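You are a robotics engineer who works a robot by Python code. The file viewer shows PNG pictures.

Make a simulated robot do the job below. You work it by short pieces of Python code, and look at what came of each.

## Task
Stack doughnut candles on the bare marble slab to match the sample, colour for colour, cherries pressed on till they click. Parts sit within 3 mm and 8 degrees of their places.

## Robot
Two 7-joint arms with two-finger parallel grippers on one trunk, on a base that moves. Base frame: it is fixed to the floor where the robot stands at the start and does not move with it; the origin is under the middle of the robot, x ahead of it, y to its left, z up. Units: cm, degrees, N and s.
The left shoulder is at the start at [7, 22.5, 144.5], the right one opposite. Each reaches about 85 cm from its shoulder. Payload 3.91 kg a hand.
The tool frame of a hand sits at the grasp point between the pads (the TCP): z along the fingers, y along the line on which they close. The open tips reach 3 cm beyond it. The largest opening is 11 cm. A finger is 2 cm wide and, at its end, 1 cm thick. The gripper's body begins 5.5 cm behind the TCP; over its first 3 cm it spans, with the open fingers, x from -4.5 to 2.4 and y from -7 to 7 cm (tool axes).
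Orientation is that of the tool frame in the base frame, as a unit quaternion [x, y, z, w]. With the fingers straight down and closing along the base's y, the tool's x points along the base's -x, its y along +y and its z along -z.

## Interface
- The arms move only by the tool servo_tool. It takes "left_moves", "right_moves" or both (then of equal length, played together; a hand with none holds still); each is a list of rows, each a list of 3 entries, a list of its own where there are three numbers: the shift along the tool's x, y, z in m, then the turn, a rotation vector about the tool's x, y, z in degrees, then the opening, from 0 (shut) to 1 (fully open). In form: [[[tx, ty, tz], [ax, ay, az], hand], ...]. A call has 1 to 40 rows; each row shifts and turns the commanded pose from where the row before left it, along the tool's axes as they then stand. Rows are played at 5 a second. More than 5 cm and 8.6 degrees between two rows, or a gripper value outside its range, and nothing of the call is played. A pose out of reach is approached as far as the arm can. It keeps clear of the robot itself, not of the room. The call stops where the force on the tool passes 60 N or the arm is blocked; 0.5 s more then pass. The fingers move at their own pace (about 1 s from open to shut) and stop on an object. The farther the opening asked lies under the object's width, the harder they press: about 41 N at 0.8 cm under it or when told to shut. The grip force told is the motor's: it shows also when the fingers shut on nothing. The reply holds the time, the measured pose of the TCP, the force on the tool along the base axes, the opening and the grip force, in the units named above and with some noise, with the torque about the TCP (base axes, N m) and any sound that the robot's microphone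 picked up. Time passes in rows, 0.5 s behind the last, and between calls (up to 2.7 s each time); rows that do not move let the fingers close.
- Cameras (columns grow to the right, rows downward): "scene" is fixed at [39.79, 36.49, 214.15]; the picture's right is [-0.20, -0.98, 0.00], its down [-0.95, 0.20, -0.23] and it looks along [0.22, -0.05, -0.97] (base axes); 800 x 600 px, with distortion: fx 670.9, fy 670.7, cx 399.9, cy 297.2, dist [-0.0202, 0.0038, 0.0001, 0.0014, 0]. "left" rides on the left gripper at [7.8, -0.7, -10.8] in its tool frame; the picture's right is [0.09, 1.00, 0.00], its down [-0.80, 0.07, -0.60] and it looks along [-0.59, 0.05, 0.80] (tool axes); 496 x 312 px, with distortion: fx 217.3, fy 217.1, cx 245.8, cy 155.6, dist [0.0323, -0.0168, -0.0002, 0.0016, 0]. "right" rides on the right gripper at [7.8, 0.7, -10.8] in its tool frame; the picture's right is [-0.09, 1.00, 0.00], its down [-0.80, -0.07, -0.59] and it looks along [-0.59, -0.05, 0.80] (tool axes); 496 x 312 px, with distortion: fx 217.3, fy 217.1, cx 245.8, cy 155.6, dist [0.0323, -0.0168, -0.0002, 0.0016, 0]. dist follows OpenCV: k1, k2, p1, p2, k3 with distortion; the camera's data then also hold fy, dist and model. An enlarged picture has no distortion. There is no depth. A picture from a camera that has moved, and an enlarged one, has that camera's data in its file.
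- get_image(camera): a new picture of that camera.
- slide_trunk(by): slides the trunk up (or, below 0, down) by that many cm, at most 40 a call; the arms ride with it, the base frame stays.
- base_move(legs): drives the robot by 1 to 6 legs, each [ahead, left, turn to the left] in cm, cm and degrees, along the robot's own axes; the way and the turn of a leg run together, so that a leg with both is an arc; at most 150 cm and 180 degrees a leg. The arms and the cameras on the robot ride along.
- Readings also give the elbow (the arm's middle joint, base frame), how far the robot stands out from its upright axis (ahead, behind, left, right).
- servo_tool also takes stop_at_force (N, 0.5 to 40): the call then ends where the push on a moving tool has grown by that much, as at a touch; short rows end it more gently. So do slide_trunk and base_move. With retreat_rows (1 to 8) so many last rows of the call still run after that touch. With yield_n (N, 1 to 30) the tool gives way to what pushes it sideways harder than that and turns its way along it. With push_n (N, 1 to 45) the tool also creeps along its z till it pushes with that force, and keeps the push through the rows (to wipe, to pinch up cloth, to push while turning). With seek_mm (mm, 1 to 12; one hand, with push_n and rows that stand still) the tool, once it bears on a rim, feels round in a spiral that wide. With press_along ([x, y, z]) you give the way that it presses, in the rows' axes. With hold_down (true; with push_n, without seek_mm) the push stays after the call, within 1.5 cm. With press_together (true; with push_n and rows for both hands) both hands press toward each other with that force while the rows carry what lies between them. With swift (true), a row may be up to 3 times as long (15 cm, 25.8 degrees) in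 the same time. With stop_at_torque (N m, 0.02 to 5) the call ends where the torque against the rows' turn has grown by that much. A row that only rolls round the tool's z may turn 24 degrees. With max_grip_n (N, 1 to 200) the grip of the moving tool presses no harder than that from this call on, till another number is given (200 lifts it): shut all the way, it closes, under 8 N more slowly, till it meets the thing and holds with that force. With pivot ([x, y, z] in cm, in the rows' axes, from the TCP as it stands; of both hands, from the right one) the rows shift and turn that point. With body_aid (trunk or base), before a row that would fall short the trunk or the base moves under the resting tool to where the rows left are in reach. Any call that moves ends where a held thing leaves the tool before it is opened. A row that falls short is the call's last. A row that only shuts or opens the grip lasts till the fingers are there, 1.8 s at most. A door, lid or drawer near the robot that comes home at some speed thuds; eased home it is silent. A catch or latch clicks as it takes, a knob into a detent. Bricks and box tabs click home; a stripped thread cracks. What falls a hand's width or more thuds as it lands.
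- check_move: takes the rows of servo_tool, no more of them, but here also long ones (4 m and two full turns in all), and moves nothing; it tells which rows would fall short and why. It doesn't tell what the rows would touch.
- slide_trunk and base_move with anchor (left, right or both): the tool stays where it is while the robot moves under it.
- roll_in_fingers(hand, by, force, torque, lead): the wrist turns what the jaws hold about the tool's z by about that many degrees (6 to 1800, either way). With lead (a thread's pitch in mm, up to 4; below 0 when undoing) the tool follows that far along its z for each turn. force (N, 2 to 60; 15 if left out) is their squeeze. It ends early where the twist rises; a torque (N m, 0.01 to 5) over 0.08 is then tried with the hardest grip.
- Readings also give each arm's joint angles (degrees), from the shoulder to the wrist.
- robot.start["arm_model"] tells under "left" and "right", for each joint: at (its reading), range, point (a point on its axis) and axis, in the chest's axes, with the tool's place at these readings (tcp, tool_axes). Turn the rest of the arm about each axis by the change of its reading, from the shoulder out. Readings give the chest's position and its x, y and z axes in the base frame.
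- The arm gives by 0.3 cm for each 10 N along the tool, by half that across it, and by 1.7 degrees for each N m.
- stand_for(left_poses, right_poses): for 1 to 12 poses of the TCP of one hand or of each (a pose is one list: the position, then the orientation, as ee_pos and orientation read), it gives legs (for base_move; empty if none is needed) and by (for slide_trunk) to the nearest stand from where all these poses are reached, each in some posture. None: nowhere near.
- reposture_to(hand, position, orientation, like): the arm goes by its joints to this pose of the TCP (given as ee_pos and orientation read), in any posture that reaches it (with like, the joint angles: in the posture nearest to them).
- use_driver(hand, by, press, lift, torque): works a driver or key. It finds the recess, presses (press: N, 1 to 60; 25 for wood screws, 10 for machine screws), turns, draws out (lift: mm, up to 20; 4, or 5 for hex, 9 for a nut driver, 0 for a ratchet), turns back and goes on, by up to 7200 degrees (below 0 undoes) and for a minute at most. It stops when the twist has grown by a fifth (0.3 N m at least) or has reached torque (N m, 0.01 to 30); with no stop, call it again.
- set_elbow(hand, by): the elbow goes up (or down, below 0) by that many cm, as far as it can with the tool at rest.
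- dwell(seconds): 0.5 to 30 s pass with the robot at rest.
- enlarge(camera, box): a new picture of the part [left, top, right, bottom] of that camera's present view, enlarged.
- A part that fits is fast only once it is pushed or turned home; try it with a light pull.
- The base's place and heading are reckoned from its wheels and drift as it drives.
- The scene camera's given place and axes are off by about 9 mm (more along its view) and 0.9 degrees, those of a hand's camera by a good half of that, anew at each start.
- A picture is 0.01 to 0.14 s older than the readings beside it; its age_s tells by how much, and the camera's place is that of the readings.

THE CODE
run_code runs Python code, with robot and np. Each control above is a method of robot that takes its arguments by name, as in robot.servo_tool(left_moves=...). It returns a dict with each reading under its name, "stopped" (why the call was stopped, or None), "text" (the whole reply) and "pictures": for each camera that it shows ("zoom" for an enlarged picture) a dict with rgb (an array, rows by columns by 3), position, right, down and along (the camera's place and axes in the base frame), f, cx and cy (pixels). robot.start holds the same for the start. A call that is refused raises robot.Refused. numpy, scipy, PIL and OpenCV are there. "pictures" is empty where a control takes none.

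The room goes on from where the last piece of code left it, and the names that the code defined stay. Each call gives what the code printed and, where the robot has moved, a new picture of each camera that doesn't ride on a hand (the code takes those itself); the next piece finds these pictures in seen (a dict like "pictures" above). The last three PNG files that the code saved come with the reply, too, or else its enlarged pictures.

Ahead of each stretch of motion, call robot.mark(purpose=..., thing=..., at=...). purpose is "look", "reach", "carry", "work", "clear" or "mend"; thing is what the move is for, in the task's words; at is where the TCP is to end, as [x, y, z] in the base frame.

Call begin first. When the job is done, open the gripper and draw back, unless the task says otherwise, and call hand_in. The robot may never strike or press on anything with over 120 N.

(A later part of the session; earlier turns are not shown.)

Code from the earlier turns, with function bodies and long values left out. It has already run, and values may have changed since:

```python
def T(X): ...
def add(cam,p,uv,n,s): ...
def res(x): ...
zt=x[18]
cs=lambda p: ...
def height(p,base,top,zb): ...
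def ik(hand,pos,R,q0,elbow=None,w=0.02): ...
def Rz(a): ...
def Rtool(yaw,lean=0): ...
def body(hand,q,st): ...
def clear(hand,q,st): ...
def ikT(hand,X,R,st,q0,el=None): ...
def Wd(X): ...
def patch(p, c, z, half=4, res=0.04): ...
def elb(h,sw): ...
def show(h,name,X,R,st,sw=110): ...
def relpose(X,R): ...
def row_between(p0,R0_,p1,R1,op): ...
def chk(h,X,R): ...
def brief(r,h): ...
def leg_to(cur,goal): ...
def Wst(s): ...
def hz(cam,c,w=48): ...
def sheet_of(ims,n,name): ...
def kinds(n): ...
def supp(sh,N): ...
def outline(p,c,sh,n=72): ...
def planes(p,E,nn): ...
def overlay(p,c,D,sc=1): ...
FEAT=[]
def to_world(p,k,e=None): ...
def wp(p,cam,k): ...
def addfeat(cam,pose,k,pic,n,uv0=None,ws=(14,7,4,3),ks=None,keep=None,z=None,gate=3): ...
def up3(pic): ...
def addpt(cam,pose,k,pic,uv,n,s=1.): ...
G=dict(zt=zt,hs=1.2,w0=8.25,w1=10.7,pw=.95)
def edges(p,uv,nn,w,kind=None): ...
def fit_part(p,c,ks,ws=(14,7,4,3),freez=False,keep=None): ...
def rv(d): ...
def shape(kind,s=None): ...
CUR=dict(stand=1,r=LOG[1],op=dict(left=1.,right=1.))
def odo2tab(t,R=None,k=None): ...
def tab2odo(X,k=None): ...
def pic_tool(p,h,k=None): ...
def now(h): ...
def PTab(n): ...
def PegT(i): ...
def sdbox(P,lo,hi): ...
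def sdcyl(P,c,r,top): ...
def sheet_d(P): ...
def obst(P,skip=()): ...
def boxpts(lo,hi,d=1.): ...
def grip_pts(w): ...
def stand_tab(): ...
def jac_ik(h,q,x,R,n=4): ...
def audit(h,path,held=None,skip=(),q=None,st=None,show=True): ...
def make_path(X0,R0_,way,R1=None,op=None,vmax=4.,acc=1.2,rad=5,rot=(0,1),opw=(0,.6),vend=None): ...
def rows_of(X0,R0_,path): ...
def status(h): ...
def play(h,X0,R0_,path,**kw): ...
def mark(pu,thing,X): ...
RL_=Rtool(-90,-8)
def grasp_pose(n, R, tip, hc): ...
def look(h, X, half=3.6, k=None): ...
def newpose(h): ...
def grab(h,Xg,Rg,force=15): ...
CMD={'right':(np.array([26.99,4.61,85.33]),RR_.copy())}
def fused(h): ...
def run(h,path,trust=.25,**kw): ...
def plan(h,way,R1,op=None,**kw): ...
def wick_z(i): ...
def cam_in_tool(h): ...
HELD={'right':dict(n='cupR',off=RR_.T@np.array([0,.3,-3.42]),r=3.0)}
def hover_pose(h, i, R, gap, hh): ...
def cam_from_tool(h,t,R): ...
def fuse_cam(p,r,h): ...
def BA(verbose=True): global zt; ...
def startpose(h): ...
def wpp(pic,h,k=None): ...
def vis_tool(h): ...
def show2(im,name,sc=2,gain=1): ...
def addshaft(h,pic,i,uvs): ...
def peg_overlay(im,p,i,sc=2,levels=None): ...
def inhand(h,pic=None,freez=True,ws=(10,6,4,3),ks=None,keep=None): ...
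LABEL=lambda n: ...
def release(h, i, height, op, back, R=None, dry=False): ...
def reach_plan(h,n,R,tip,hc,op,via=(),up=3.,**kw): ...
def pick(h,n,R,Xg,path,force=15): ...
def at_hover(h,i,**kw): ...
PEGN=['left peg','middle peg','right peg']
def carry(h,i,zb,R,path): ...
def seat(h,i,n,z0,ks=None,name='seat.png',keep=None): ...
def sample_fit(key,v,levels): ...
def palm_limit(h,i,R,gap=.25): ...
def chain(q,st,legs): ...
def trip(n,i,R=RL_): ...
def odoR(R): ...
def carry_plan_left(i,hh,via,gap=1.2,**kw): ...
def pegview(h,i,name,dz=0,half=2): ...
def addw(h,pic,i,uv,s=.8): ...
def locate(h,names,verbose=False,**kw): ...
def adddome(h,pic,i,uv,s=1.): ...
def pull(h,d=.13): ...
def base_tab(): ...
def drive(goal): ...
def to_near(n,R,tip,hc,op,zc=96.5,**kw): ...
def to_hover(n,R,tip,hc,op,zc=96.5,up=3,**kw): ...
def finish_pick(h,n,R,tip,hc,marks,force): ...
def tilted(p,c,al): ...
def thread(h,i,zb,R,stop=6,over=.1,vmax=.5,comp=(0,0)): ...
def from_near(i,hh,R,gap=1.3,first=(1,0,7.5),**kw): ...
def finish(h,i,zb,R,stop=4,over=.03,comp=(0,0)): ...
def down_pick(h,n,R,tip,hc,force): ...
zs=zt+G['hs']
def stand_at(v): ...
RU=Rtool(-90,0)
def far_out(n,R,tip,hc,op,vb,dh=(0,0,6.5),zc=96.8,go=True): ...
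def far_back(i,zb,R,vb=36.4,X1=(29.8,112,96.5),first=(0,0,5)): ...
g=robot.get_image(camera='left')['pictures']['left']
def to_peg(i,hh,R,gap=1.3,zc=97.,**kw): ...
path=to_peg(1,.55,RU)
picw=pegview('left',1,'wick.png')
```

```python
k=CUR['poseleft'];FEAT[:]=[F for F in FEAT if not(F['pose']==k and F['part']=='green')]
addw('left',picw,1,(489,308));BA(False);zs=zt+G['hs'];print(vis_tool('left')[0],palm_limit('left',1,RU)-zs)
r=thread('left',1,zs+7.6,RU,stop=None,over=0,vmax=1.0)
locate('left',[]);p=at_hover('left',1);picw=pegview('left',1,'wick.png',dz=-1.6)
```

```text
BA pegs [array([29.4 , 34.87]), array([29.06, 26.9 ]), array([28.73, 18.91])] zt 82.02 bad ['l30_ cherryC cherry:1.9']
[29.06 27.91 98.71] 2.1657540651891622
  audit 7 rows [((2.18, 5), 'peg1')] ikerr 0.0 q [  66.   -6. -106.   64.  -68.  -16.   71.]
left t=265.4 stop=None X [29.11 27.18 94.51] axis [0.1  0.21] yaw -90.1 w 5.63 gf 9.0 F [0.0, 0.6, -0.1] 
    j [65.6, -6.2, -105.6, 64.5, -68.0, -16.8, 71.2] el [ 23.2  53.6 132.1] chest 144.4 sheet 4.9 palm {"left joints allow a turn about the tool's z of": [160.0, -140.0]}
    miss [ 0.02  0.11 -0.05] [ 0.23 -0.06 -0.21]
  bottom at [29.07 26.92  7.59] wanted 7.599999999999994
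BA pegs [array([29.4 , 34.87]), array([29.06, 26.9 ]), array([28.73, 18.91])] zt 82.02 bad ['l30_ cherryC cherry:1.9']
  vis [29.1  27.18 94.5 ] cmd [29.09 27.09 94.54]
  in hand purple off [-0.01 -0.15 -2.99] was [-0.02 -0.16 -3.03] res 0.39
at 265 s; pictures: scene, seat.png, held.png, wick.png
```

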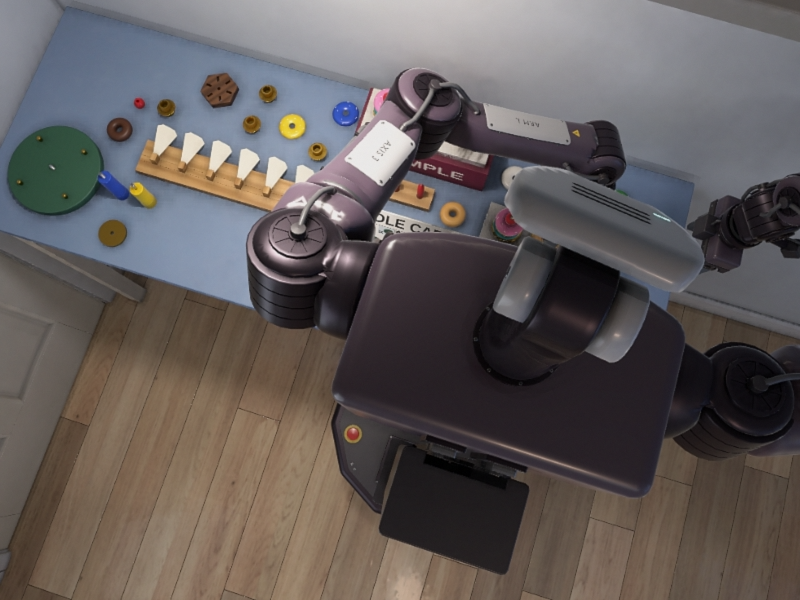

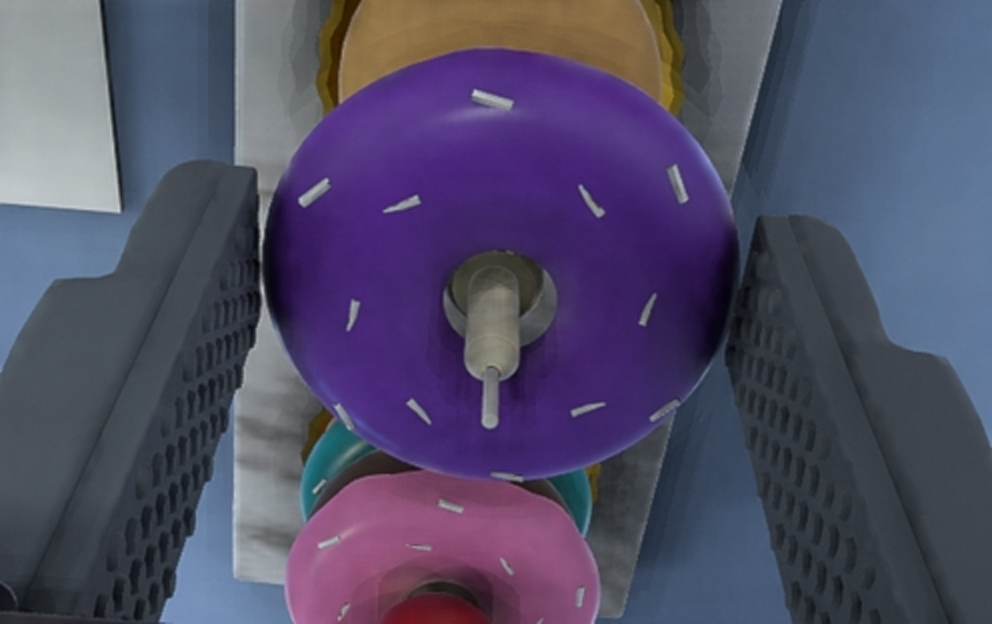

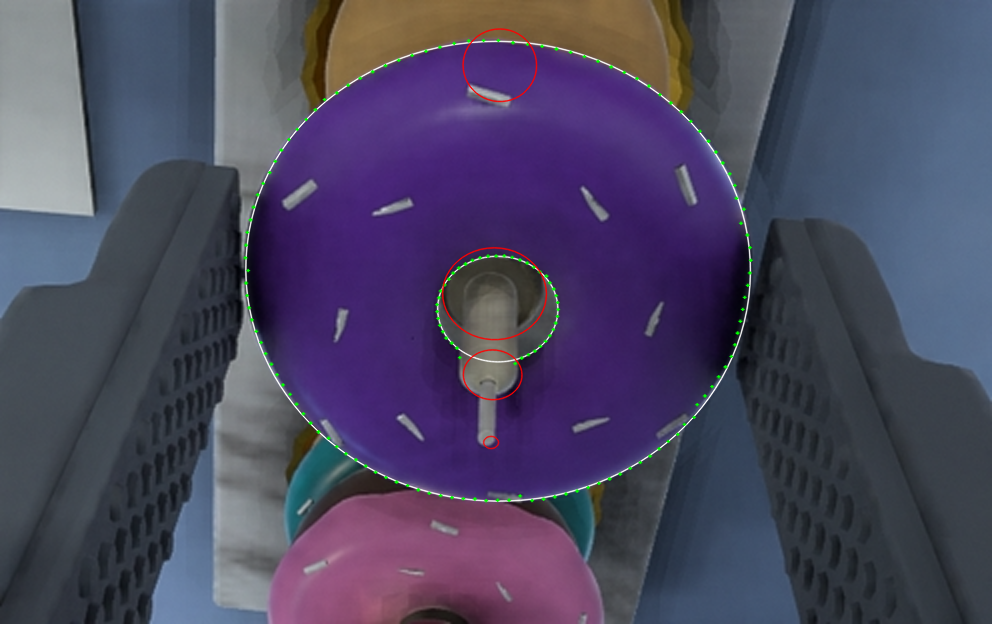

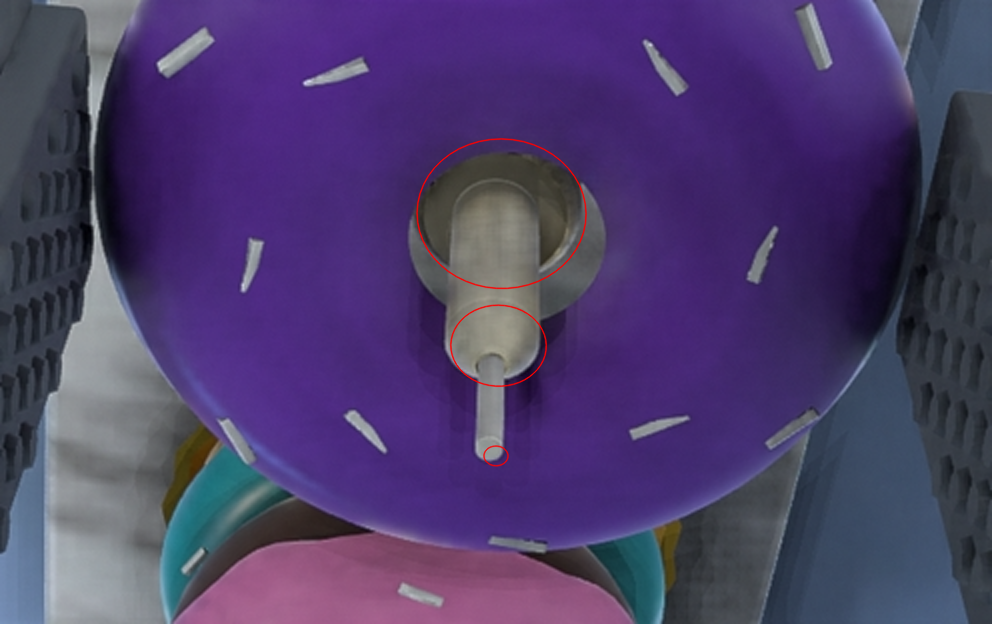

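```python
addw('left',picw,1,(489,448));BA(False);zs=zt+G['hs']
X,R=vis_tool('left');print('part',X+R@HELD['left']['off'],PegT(1));zb=palm_limit('left',1,RU,gap=.25);print(zb-zs)
def finish(h,i,zb,R,stop=4,over=.03,comp=(0,0),vmax=.4):
    CMD[h]=(vis_tool(h)[0],CMD[h][1]);o=R@HELD[h]['off'];c=CMD[h][0]+o
    path=plan(h,[np.r_[PegT(i)+comp,c[2]-.2]-o,np.r_[PegT(i)+comp,zb-over]-o],R,rad=.1,vmax=vmax,acc=.3,vend=.4)
    audit(h,[(X,R_,2*HELD[h]['r']/11) for X,R_,_ in path])
    r=run(h,path,**({'stop_at_force':stop} if stop else {}));print('  bottom at',CMD[h][0]+o-[0,0,zs],'wanted',zb-zs)
    startpose(h);pic=look(h,CMD[h][0]+o+[0,0,.6],3.6);show2(pic['rgb'],'seat.png');return r
r=finish('left',1,zb,RU,over=0,vmax=.5)
```

```text
BA pegs [array([29.4 , 34.87]), array([29.06, 26.9 ]), array([28.73, 18.91])] zt 82.02 bad ['l30_ cherryC cherry:1.9']
part [29.13 27.   91.52] [29.06 26.9 ]
2.195290595076301
  audit 12 rows [((-0.21, 11), 'stack1'), ((0.25, 11), 'peg1'), ((2.41, 11), 'slab')] ikerr 0.0 q [  60.  -10. -110.   53.  -61.  -15.   65.]
left t=268.1 stop=None X [29.07 26.98 89.13] axis [0.14 0.11] yaw -90.3 w 5.63 gf 9.5 F [-0.8, -0.1, 0.5] 
    j [59.9, -9.9, -109.4, 53.4, -61.3, -16.2, 64.7] el [ 21.7  51.5 129.3] chest 144.4 sheet 4.9 j6 {"left joints allow a turn about the tool's z of": [110.0, -170.0]}
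    miss [-0.04 -0.01  0.07] [ 0.11 -0.1  -0.3 ]
  bottom at [29.05 26.89  2.21] wanted 2.195290595076301
at 268 s; pictures: scene, seat.png
```

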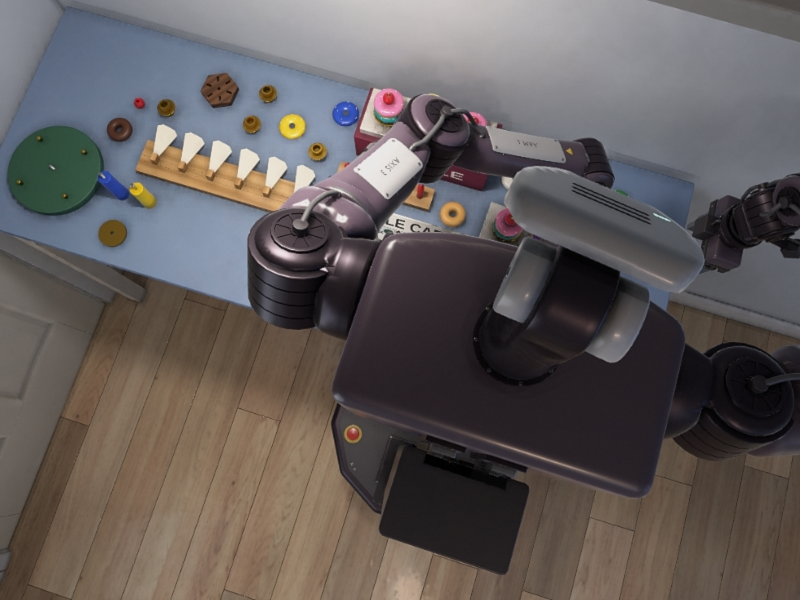

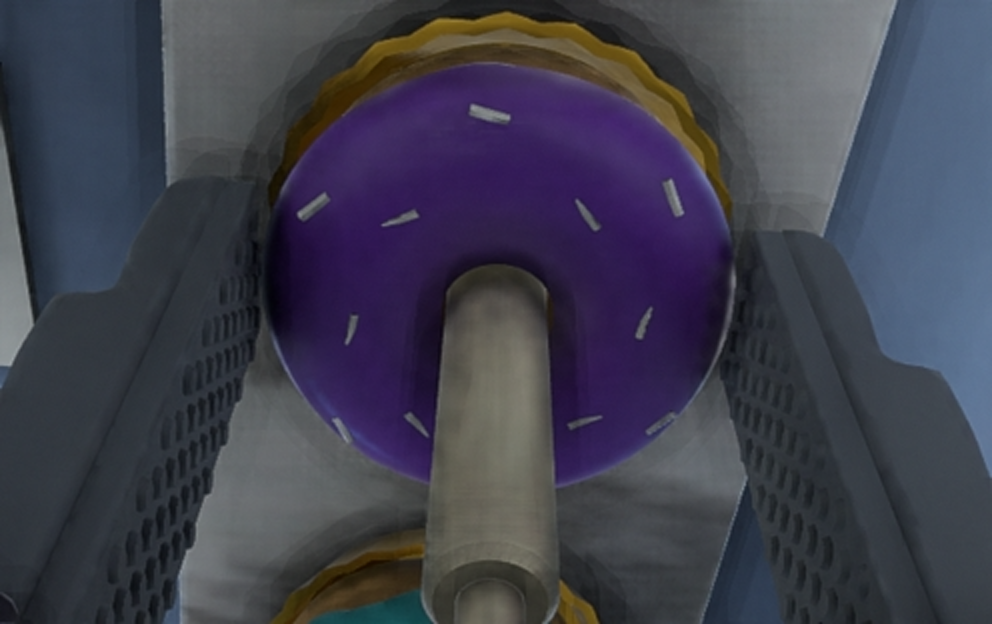

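```python
r=release('left',1,2.85,7.0,[[0,.2,4],[0,4,7.6]])
startpose('left');p=seat('left',1,'purple',1.9)
for yaw in (-110,-100,-90,-80,-70):
  for lean in (-8,):
    R=Rtool(yaw,lean);Xg=grasp_pose('chocA',R,.53,1.);print(yaw,lean,end=' ')
    audit('left',[(Xg+[0,0,6],R,6.6/11),(Xg,R,6.6/11)],st=stand_at(63),q=np.array([50,60,-110,70,-30,0,15.]))
print(PTab('chocA'),PTab('cherryA'))
```

```text
audit 7 rows [((0.27, 0), 'peg1'), ((0.5, 0), 'stack1'), ((2.43, 0), 'slab')] ikerr 0.0 q [  68.    3. -104.   76.  -70.  -18.   73.]
left t=270.4 stop=None X [28.99 30.98 96.83] axis [0.15 0.21] yaw -90.3 w 7.01 gf 0.1 F [-0.2, 0.1, 1.0] 
    j [68.8, 2.6, -104.4, 76.7, -70.1, -17.5, 74.1] el [ 24.7  58.3 132.8] chest 144.3 sheet 3.9 palm {"left joints allow a turn about the tool's z of": [270.0, -110.0]}
    miss [-0.06  0.06  0.07] [ 0.18 -0.11 -0.18]
  seat purple [-0.1   0.02  1.94]
-110 -8   audit 2 rows [((0.11, 1), 'disc'), ((0.4, 1), 'table'), ((0.5, 1), 'chocA'), ((1.08, 1), 'cherryA'), ((2.42, 1), 'blades')] ikerr 0.0 q [  55.   56. -117.   45.  -35.   27.  -15.]
-100 -8   audit 2 rows [((0.24, 1), 'disc'), ((0.4, 1), 'table'), ((0.5, 1), 'chocA'), ((1.12, 1), 'cherryA'), ((3.16, 1), 'blades')] ikerr 0.0 q [  54.   57. -115.   46.  -34.   26.   -6.]
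-90 -8   audit 2 rows [((0.4, 1), 'table'), ((0.5, 1), 'chocA'), ((0.58, 1), 'disc'), ((1.06, 1), 'cherryA')] ikerr 0.0 q [  52.   59. -112.   48.  -34.   25.    3.]
-80 -8   audit 2 rows [((0.4, 1), 'table'), ((0.5, 1), 'chocA'), ((1.11, 1), 'disc'), ((1.44, 1), 'cherryA'), ((3.06, 1), 'blades')] ikerr 0.0 q [  51.   60. -110.   49.  -33.   23.   12.]
-70 -8   audit 2 rows [((0.4, 1), 'table'), ((0.5, 1), 'chocA'), ((1.78, 1), 'disc'), ((2.11, 1), 'cherryA'), ((2.37, 1), 'blades')] ikerr 0.0 q [  50.   62. -107.   51.  -32.   22.   22.]
[ 26.94 116.79] [ 33.74 115.15]
at 270 s; pictures: scene, seat.png
```

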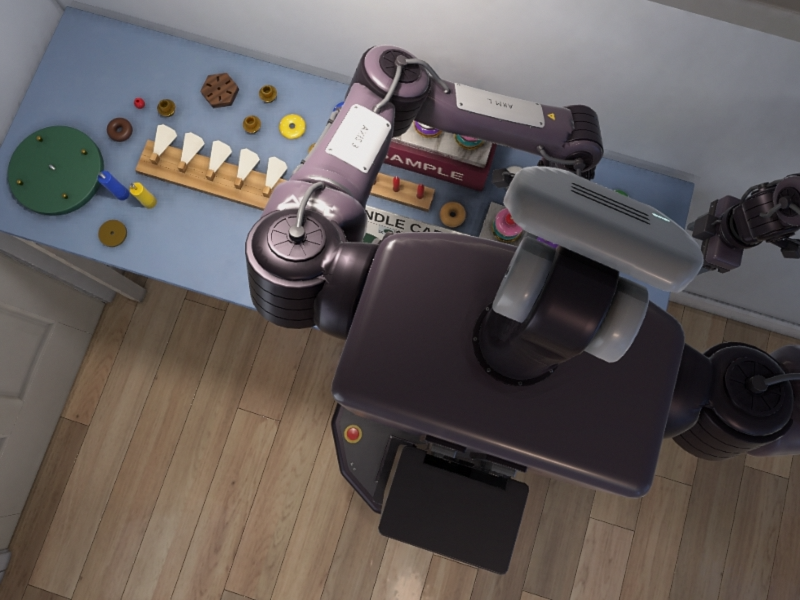

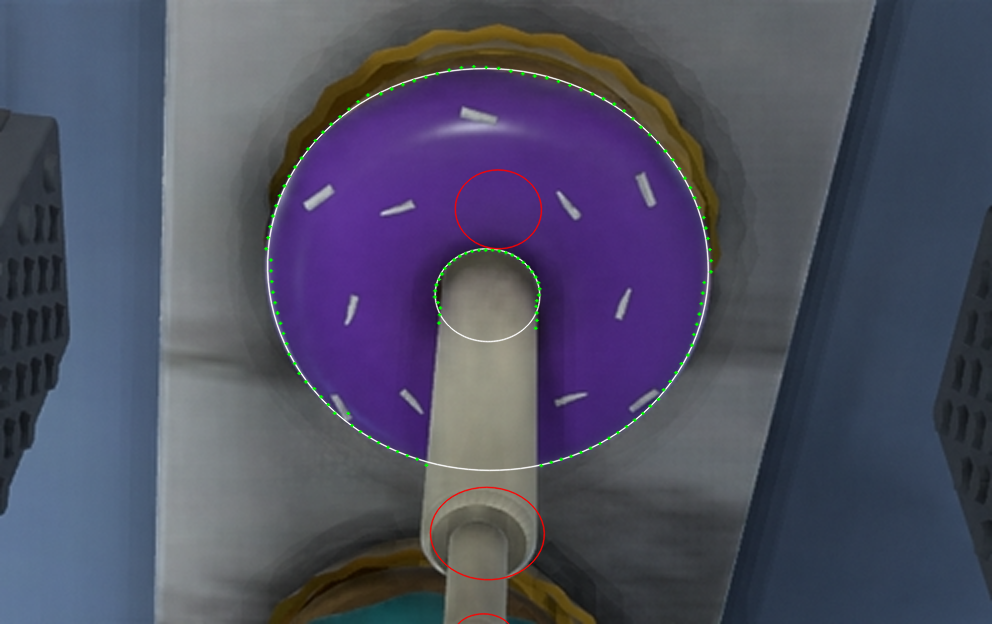

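```python
RC=Rtool(-70,-8)
Xg,Xh,path=far_out('chocA',RC,.53,1.,6.8,62.,dh=(.5,0,8.3))
```

```text
audit 17 rows [((2.82, 9), 'box'), ((3.29, 16), 'bl88.7'), ((3.31, 16), 'bl94.8'), ((3.41, 1), 'peg0'), ((3.48, 1), 'cherry_l')] ikerr 0.0 q [  68.   73. -115.   66.  -41.   19.   20.]
every row is in reach
  audit 1 rows [((3.29, 0), 'bl88.7'), ((3.31, 0), 'bl94.8')] ikerr 0.0 q [  69.   73. -117.   67.  -40.   19.   21.]
  audit 1 rows [((3.22, 0), 'bl94.8')] ikerr 0.0 q [  69.   73. -117.   67.  -40.   19.   21.]
  audit 1 rows [((3.24, 0), 'bl101')] ikerr 0.0 q [  69.   73. -117.   67.  -40.   19.   21.]
  audit 1 rows [((3.26, 0), 'bladetop'), ((3.36, 0), 'bl101')] ikerr 0.0 q [  69.   73. -117.   67.  -40.   19.   21.]
  audit 1 rows [((3.23, 0), 'bladetop')] ikerr 0.0 q [  69.   73. -117.   67.  -40.   19.   21.]
  audit 1 rows [] ikerr 0.0 q [  69.   73. -117.   67.  -40.   19.   21.]
  audit 1 rows [] ikerr 0.0 q [  69.   73. -117.   67.  -40.   19.   21.]
at 270 s; pictures: scene
```

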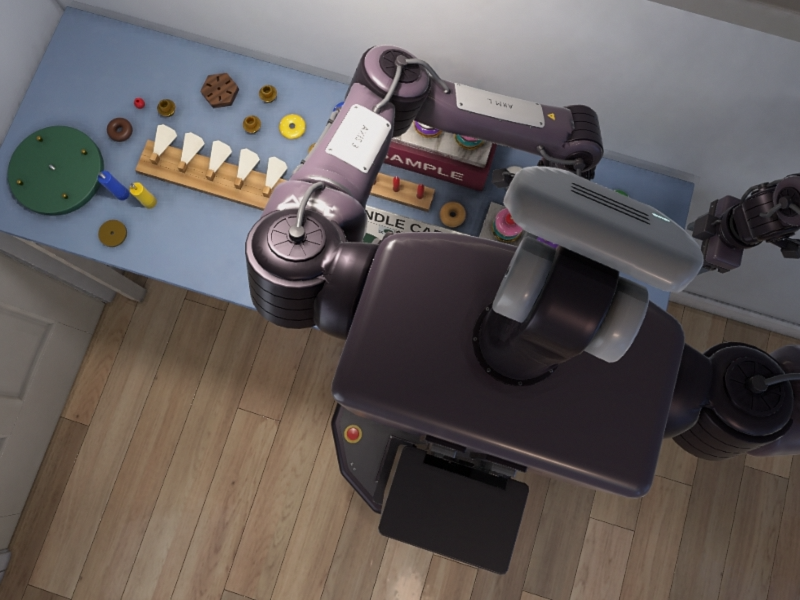

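```python
mark('reach',LABEL('chocA'),Xg);r=run('left',path)
r=drive((-10.6,62.2))
print(CMD['left'][0],Xh)
locate('left',['chocA','cherryA'])
g=robot.get_image(camera='left')['pictures']['left'];show2(g['rgb'],'wide.png')
CMD['left']=(vis_tool('left')[0],CMD['left'][1]);Xg=grasp_pose('chocA',RC,.53,1.)
path=plan('left',[Xg+[0,0,3.8],Xg],RC,acc=1.,vend=.6,rad=1.5,rot=(0,.6));audit('left',path)
t_=robot.check_move(left_moves=rows_of(*CMD['left'],path))['text'];print(t_)
```

```text
left t=275.6 stop=None X [27.27 91.33 93.65] axis [ 2.91 -7.7 ] yaw -70.2 w 7.32 gf 0.1 F [0.3, 0.1, -0.2] 
    j [67.6, 74.7, -114.5, 68.7, -41.2, 17.2, 20.6] el [  5.5  87.5 139.8] chest 144.2 sheet 23.9 palm {"left joints allow a turn about the tool's z of": [200.0, -160.0]}
    miss [-0.03 -0.03 -0.2 ] [-0.14 -0.18 -0.08]
drive None 279.1 [-10.56  62.28  -0.69] {}
[ 27.45 117.33  93.51] [ 27.32 117.12  93.82]
   chocA [-0.21  0.01 -0.06]
   cherryA [-0.44  0.31  0.43]
BA pegs [array([29.4 , 34.87]), array([29.06, 26.9 ]), array([28.74, 18.91])] zt 82.02 bad ['l30_ cherryC cherry:1.8']
  vis [ 27.65 117.24  93.58] cmd [ 27.45 117.33  93.51]
  audit 7 rows [((0.4, 6), 'table'), ((0.6, 4), 'chocA'), ((1.74, 6), 'disc'), ((2.07, 6), 'cherryA'), ((2.33, 4), 'blades')] ikerr 0.0 q [  54.   61. -115.   51.  -28.   24.   26.]
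every row is in reach
at 279 s; pictures: scene, marks.png, wide.png
```

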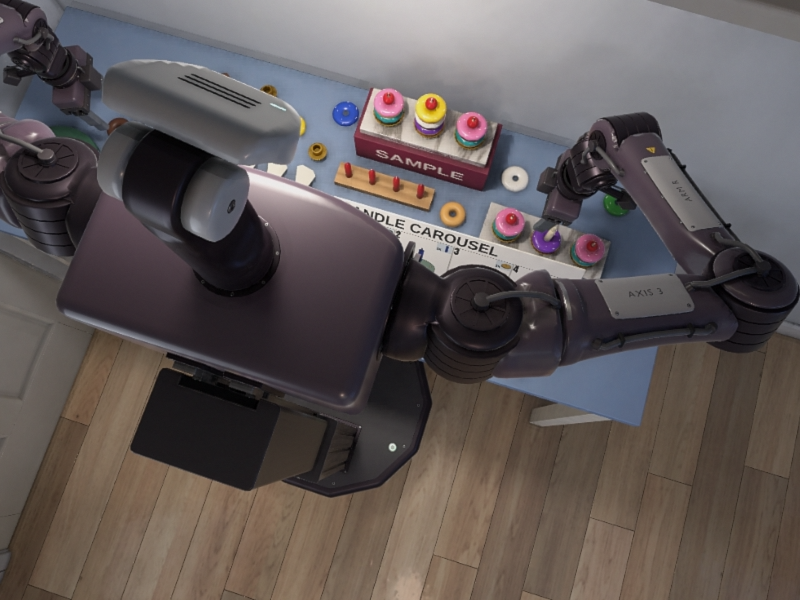

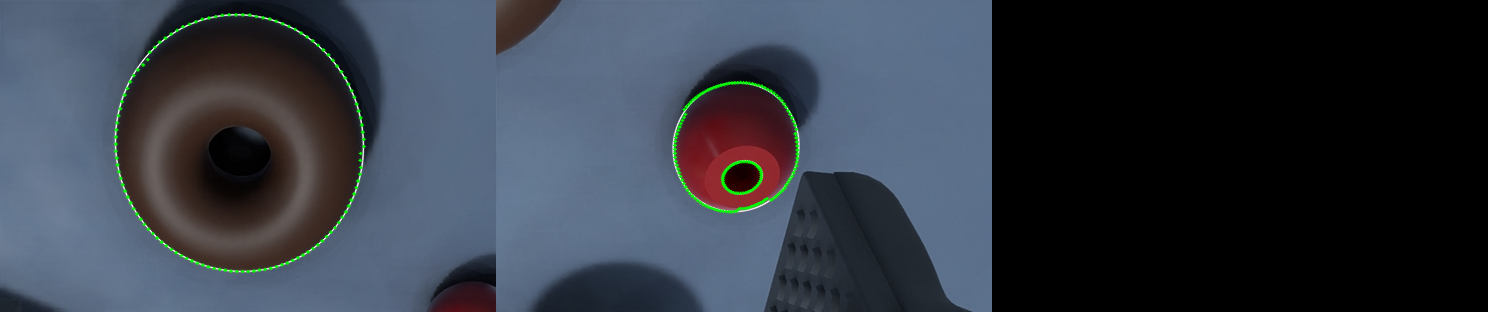

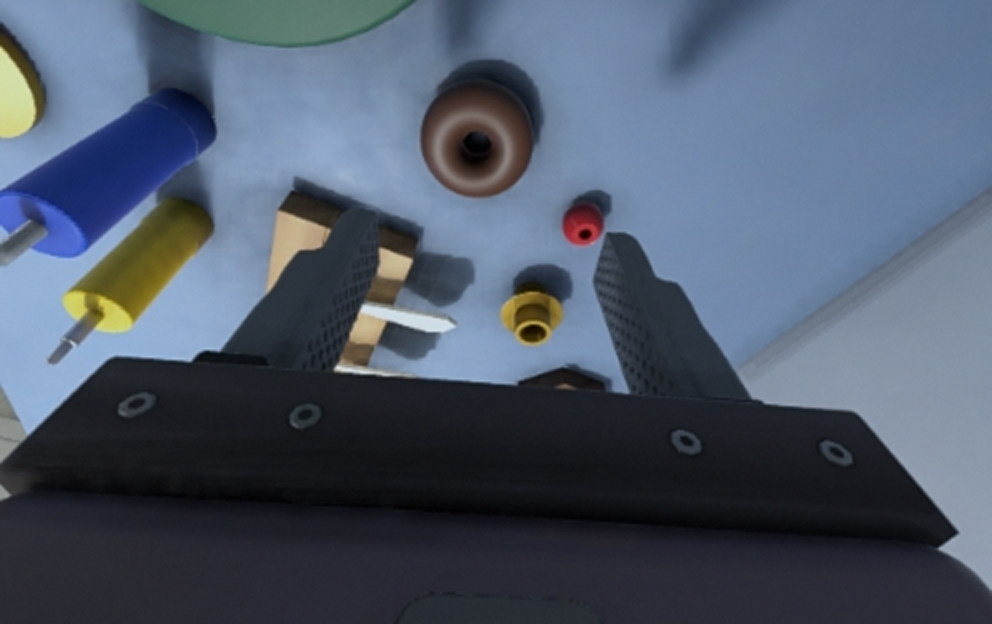

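```python
r=pick('left','chocA',RC,Xg,path,force=15)
assert 4.8<r['left_width']<5.3
far_back(1,zs+2.75,RL_,X1=(29.8,103,97),first=(0,0,9.5))
locate('right',['green']);locate('left',['yellow'])
path=to_peg(1,1.0,RL_)
```

```text
left t=282.8 stop=None X [ 26.93 117.03  85.4 ] axis [ 2.62 -7.78] yaw -70.5 w 5.13 gf 12.9 F [0.1, -0.7, -1.3] 
    j [53.1, 62.4, -113.6, 52.9, -29.1, 23.0, 24.4] el [  8.6 110.3 134.4] chest 144.1 sheet 41.1 upper {"left joints allow a turn about the tool's z of": [210.0, -360.0]}
    miss [ 0.06  0.01 -0.1 ] [-0.29  0.11 -0.46]
  in hand chocA off [ 0.12 -0.41 -3.45] was [ 0.11 -0.35 -3.5 ] res 0.17
  audit 9 rows [((1.13, 0), 'table'), ((1.95, 1), 'part-blades'), ((2.07, 0), 'disc'), ((2.32, 1), 'part-disc'), ((2.39, 0), 'cherryA'), ((2.55, 0), 'blades'), ((3.14, 0), 'part-cherryA')] ikerr 0.0 q [  74.   72. -112.   89.  -51.    4.   18.]
every row is in reach
left t=284.9 stop=None X [ 29.84 102.96  96.94] axis [ 0.13 -7.88] yaw -90.4 w 5.13 gf 12.0 F [-0.6, 0.9, -0.5] 
    j [74.0, 72.7, -111.4, 90.5, -50.6, 2.3, 17.5] el [  7.4 112.5 140.2] chest 144.1 sheet 36.7 palm {"left joints allow a turn about the tool's z of": [190.0, -160.0]}
    miss [ 0.1  -0.05 -0.11] [ 0.13 -0.17 -0.38]
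drive None 287.4 [-9.94 35.69 -0.85] {}
[30.07 76.42 96.87] [ 30.2    3.34 101.38]
   green [-0.24 -0.02 -0.11]
BA pegs [array([29.4 , 34.87]), array([29.06, 26.9 ]), array([28.73, 18.91])] zt 82.02 bad ['l30_ cherryC cherry:1.8']
  vis [ 30.52   3.42 101.38] cmd [ 30.2    3.34 101.38]
   yellow [-0.3   0.21  0.65]
BA pegs [array([29.4 , 34.87]), array([29.07, 26.9 ]), array([28.74, 18.92])] zt 82.02 bad ['l30_ cherryC cherry:1.8']
  vis [30.35 76.42 96.87] cmd [30.07 76.42 96.87]
  audit 14 rows [((1.34, 12), 'part-peg1'), ((3.1, 3), 'box'), ((3.16, 13), 'peg1')] ikerr 0.0 q [  69.    8. -102.   85.  -65.  -17.   74.]
every row is in reach
at 287 s; pictures: scene, held.png, marks.png
```

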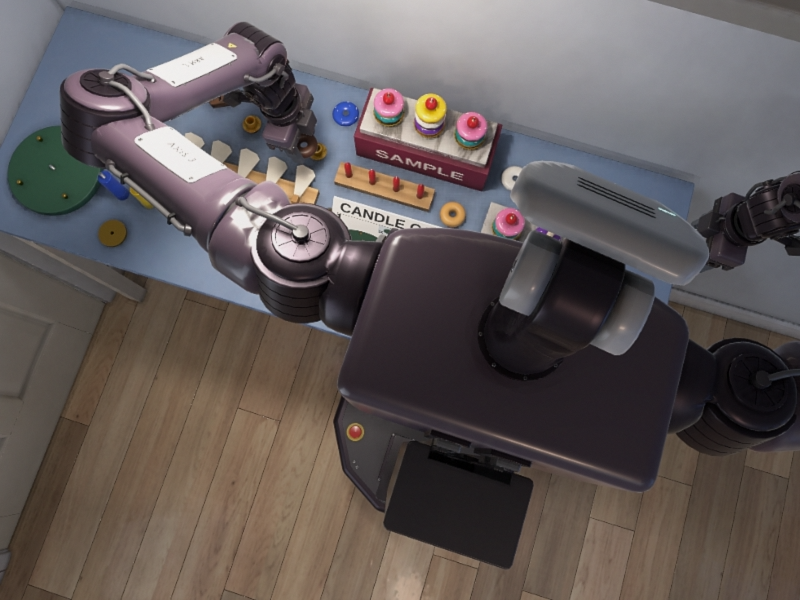

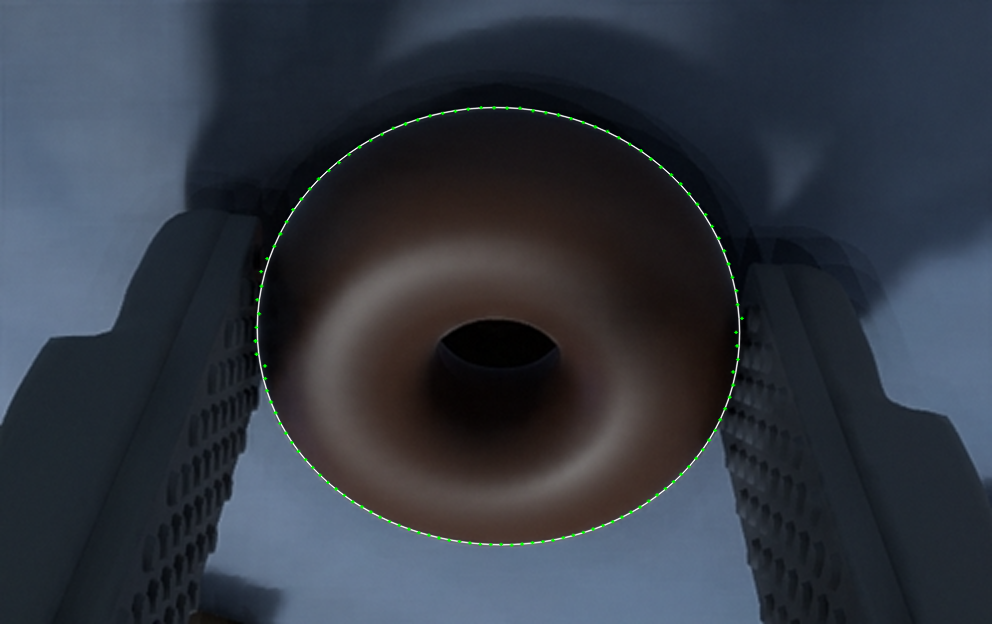

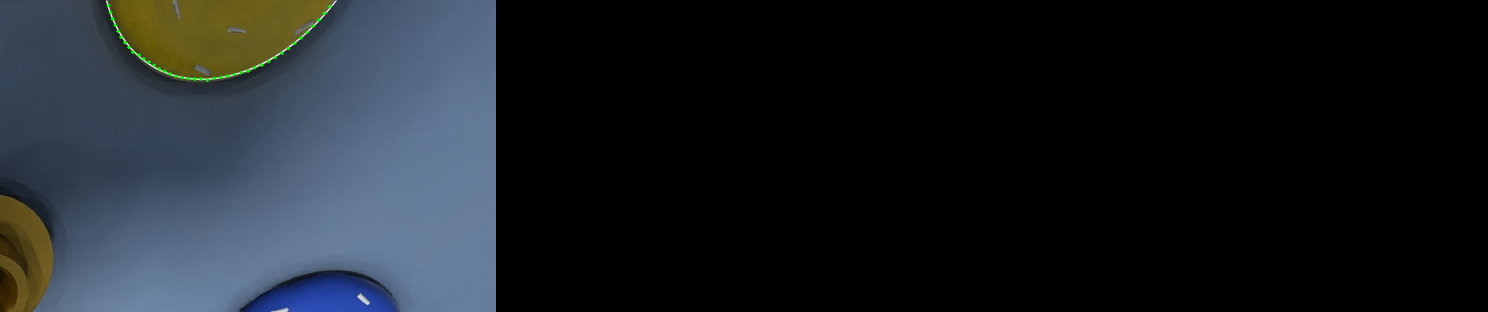

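```python
r=carry('left',1,zs+2.75,RL_,path)
locate('left',['white']);p=at_hover('left',1);picw=pegview('left',1,'wick.png')
```

```text
left t=291.3 stop=None X [28.86 29.04 99.09] axis [ 0.09 -8.08] yaw -90.2 w 5.13 gf 12.5 F [0.2, -0.2, -0.4] 
    j [69.3, 8.5, -101.5, 85.6, -65.4, -17.6, 74.3] el [ 25.3  60.4 133.1] chest 144.2 sheet 3.1 palm {"left joints allow a turn about the tool's z of": [280.0, -110.0]}
    miss [-0.01  0.08 -0.05] [-0.12 -0.17 -0.21]
   white [-0.04 -0.28 -0.24]
BA pegs [array([29.4 , 34.87]), array([29.06, 26.9 ]), array([28.74, 18.91])] zt 82.02 bad ['l30_ cherryC cherry:1.8']
  vis [29.01 29.24 99.05] cmd [28.97 29.07 99.1 ]
  in hand chocA off [-0.   -0.48 -3.52] was [-0.   -0.42 -3.45] res 0.24
at 291 s; pictures: scene, marks.png, held.png, wick.png
```

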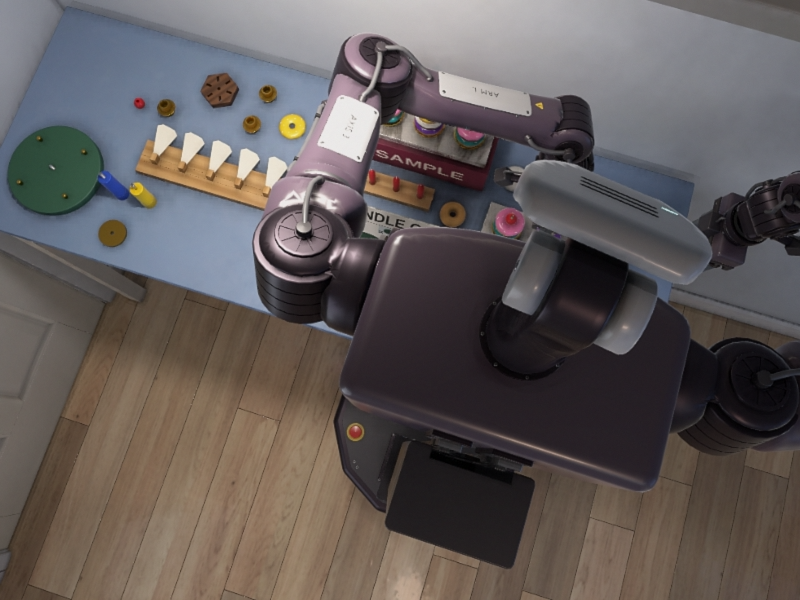

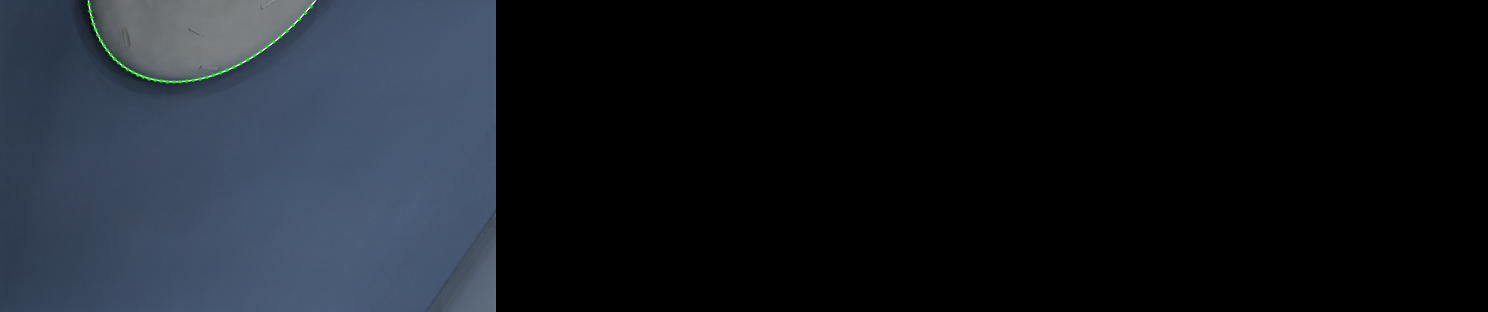

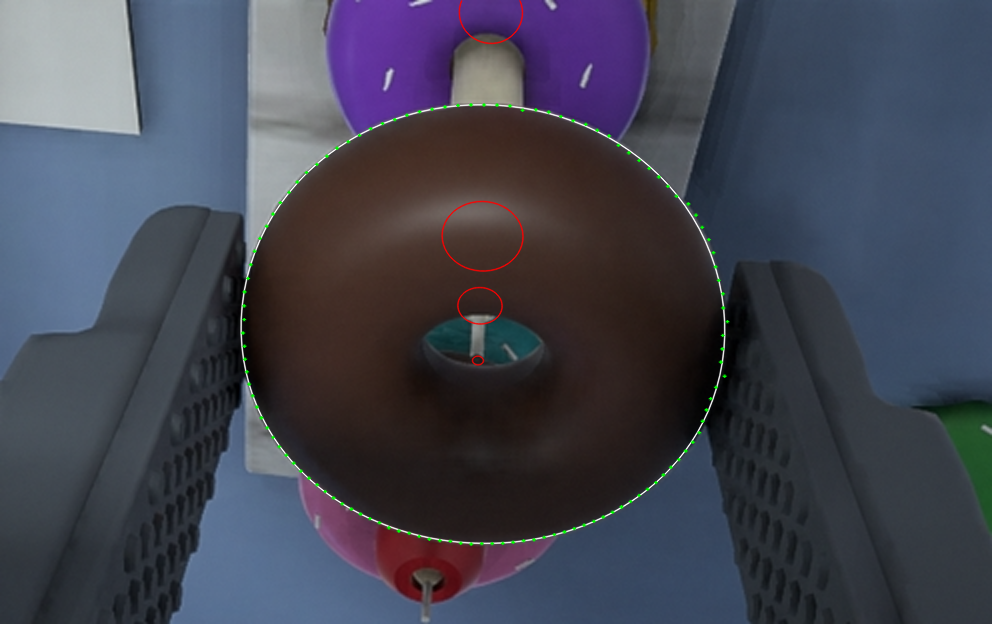

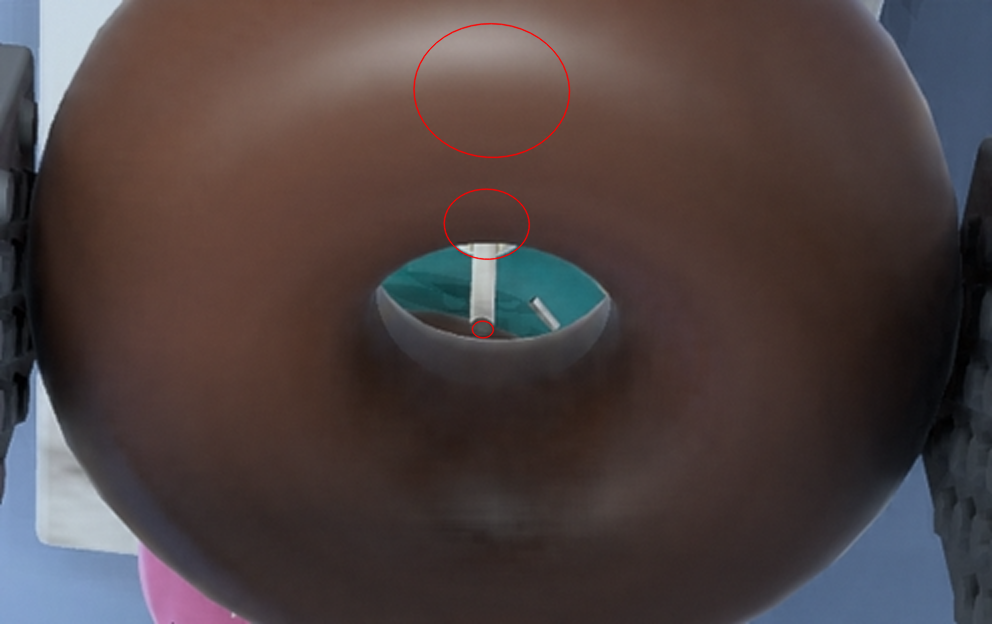

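```python
addw('left',picw,1,(481,328));BA(False);zs=zt+G['hs']
r=thread('left',1,zs+2.8,RL_,stop=None,over=0,vmax=1.2)
```

```text
BA pegs [array([29.4 , 34.87]), array([29.06, 26.9 ]), array([28.74, 18.91])] zt 82.02 bad ['l30_ cherryC cherry:1.8']
  audit 11 rows [((0.37, 10), 'stack1'), ((1.47, 10), 'peg1'), ((3.44, 10), 'slab')] ikerr 0.0 q [  61.    1. -108.   68.  -54.  -17.   65.]
left t=293.8 stop=None X [29.16 27.2  90.3 ] axis [ 0.06 -8.19] yaw -89.8 w 5.13 gf 12.1 F [-0.9, -2.0, -0.7] 
    j [60.7, 1.1, -106.8, 68.0, -54.8, -17.7, 64.5] el [ 23.3  56.5 129. ] chest 144.2 sheet 5.1 j6 {"left joints allow a turn about the tool's z of": [270.0, -210.0]}
    miss [ 0.03 -0.06  0.02] [-0.12 -0.01  0.17]
  bottom at [29.07 26.88  2.8 ] wanted 2.799999999999997
at 294 s; pictures: scene, seat.png
```

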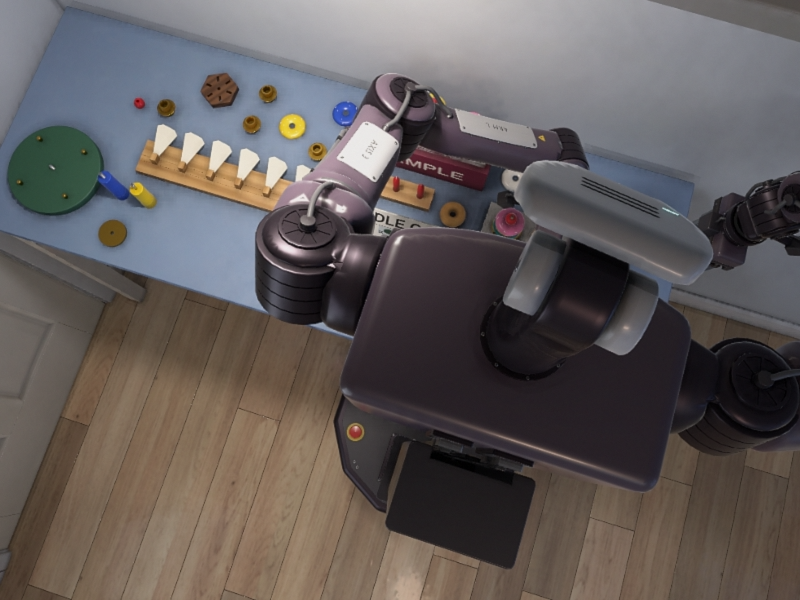

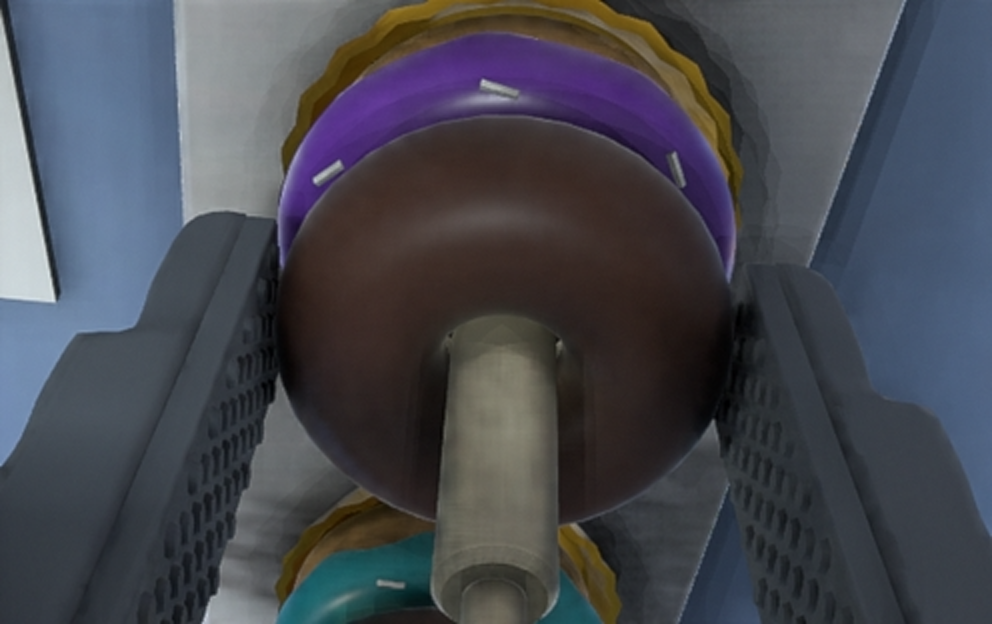

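```python
r=release('left',1,4.8,6.8,[[0,.4,3.5],[0,4,6.8]])
startpose('left');p=seat('left',1,'chocA',2.75)
locate('right',['green']);CMD['right']=(vis_tool('right')[0],fused('right')[1]);print(CMD['right'][0],PTab('white'),PTab('plainB'))
XgB=grasp_pose('plainB',RL_,.53,1.)
pl=plan('left',[XgB+[0,0,11.5],XgB],RL_,rad=5,vend=.7);print('plainB',end='');audit('left',pl);print(robot.check_move(left_moves=rows_of(*CMD['left'],pl))['text'])
for yaw,lean in ((90,-8),(90,-4),(90,0),(80,-8),(100,-8),(110,-8),(70,-8)):
    R=Rtool(yaw,lean);Xw=grasp_pose('white',R,.17,.3)
    pr=plan('right',[[38.5,18,98],Xw+[0,-.5,6],Xw],R,7.2/11,rad=[8,3],vend=.7,rot=(0,.7));print(yaw,lean,end='');audit('right',pr)
```

```text
audit 6 rows [((0.38, 0), 'stack1'), ((1.47, 0), 'peg1'), ((3.45, 0), 'slab')] ikerr 0.0 q [  67.   12. -103.   86.  -62.  -18.   70.]
left t=296.1 stop=None X [29.11 31.35 97.05] axis [ 0.05 -8.08] yaw -89.8 w 6.82 gf 0.1 F [0.2, 0.5, -0.1] 
    j [67.6, 11.9, -102.9, 86.4, -62.5, -18.5, 71.5] el [ 24.8  62.5 132.4] chest 144.1 sheet 3.6 palm {"left joints allow a turn about the tool's z of": [270.0, -120.0]}
    miss [-0.01  0.08  0.09] [-0.04 -0.01  0.12]
  seat chocA [ 0.08 -0.05  2.61]
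   green [ 0.14  0.11 -0.18]
BA pegs [array([29.4 , 34.87]), array([29.06, 26.9 ]), array([28.74, 18.91])] zt 82.02 bad ['l30_ cherryC cherry:1.8']
  vis [ 30.51   3.4  101.37] cmd [ 30.2    3.34 101.38]
[ 30.51   3.4  101.37] [40.85 35.75] [29.48 45.83]
plainB  audit 11 rows [((0.4, 10), 'table'), ((0.6, 8), 'plainB'), ((1.72, 10), 'box'), ((3.1, 10), 'rack'), ((3.31, 10), 'candles'), ((3.42, 10), 'prop')] ikerr 0.0 q [  59.   29. -112.   80.  -43.  -15.   48.]
every row is in reach
90 -8  audit 15 rows [((0.04, 14), 'table'), ((0.8, 13), 'white'), ((1.45, 14), 'slab'), ((2.26, 14), 'box'), ((3.16, 13), 'stack0')] ikerr 0.0 q [  58.   -7. -110.   28.  -50.    3.   39.]
90 -4  audit 15 rows [((0.1, 14), 'table'), ((0.8, 13), 'white'), ((1.45, 14), 'slab'), ((1.64, 14), 'box'), ((3.15, 14), 'stack0')] ikerr 0.0 q [  57.  -13. -112.   20.  -53.    4.   39.]
90 0  audit 15 rows [((0.17, 14), 'table'), ((0.8, 13), 'white'), ((1.05, 14), 'box'), ((1.45, 14), 'slab'), ((2.7, 14), 'arm-sample46.9'), ((3.16, 13), 'stack0')] ikerr 0.1 q [  55.  -22. -132.   10.  -52.   18.   49.]
80 -8  audit 15 rows [((0.04, 14), 'table'), ((0.79, 13), 'white'), ((1.32, 14), 'slab'), ((1.87, 14), 'box'), ((2.85, 14), 'stack0')] ikerr 0.0 q [  57.   -5. -108.   32.  -49.   -1.   49.]
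100 -8  audit 15 rows [((0.04, 14), 'table'), ((0.79, 13), 'white'), ((1.41, 14), 'slab'), ((1.87, 14), 'box'), ((3.16, 14), 'stack0'), ((3.39, 14), 'arm-wall')] ikerr 0.0 q [  58.  -10. -113.   23.  -51.    8.   29.]
110 -8  audit 15 rows [((0.04, 14), 'table'), ((0.79, 13), 'white'), ((1.51, 14), 'slab'), ((1.6, 14), 'box'), ((2.9, 13), 'arm-wall'), ((3.32, 14), 'stack0'), ((3.4, 11), 'wall')] ikerr 0.0 q [  57.  -15. -119.   15.  -51.   15.   20.]
70 -8  audit 15 rows [((0.04, 14), 'table'), ((0.79, 13), 'white'), ((1.35, 14), 'slab'), ((1.6, 14), 'box'), ((2.67, 14), 'stack0')] ikerr 0.0 q [  57.   -3. -106.   35.  -49.   -4.   59.]
at 296 s; pictures: scene, seat.png, marks.png
```

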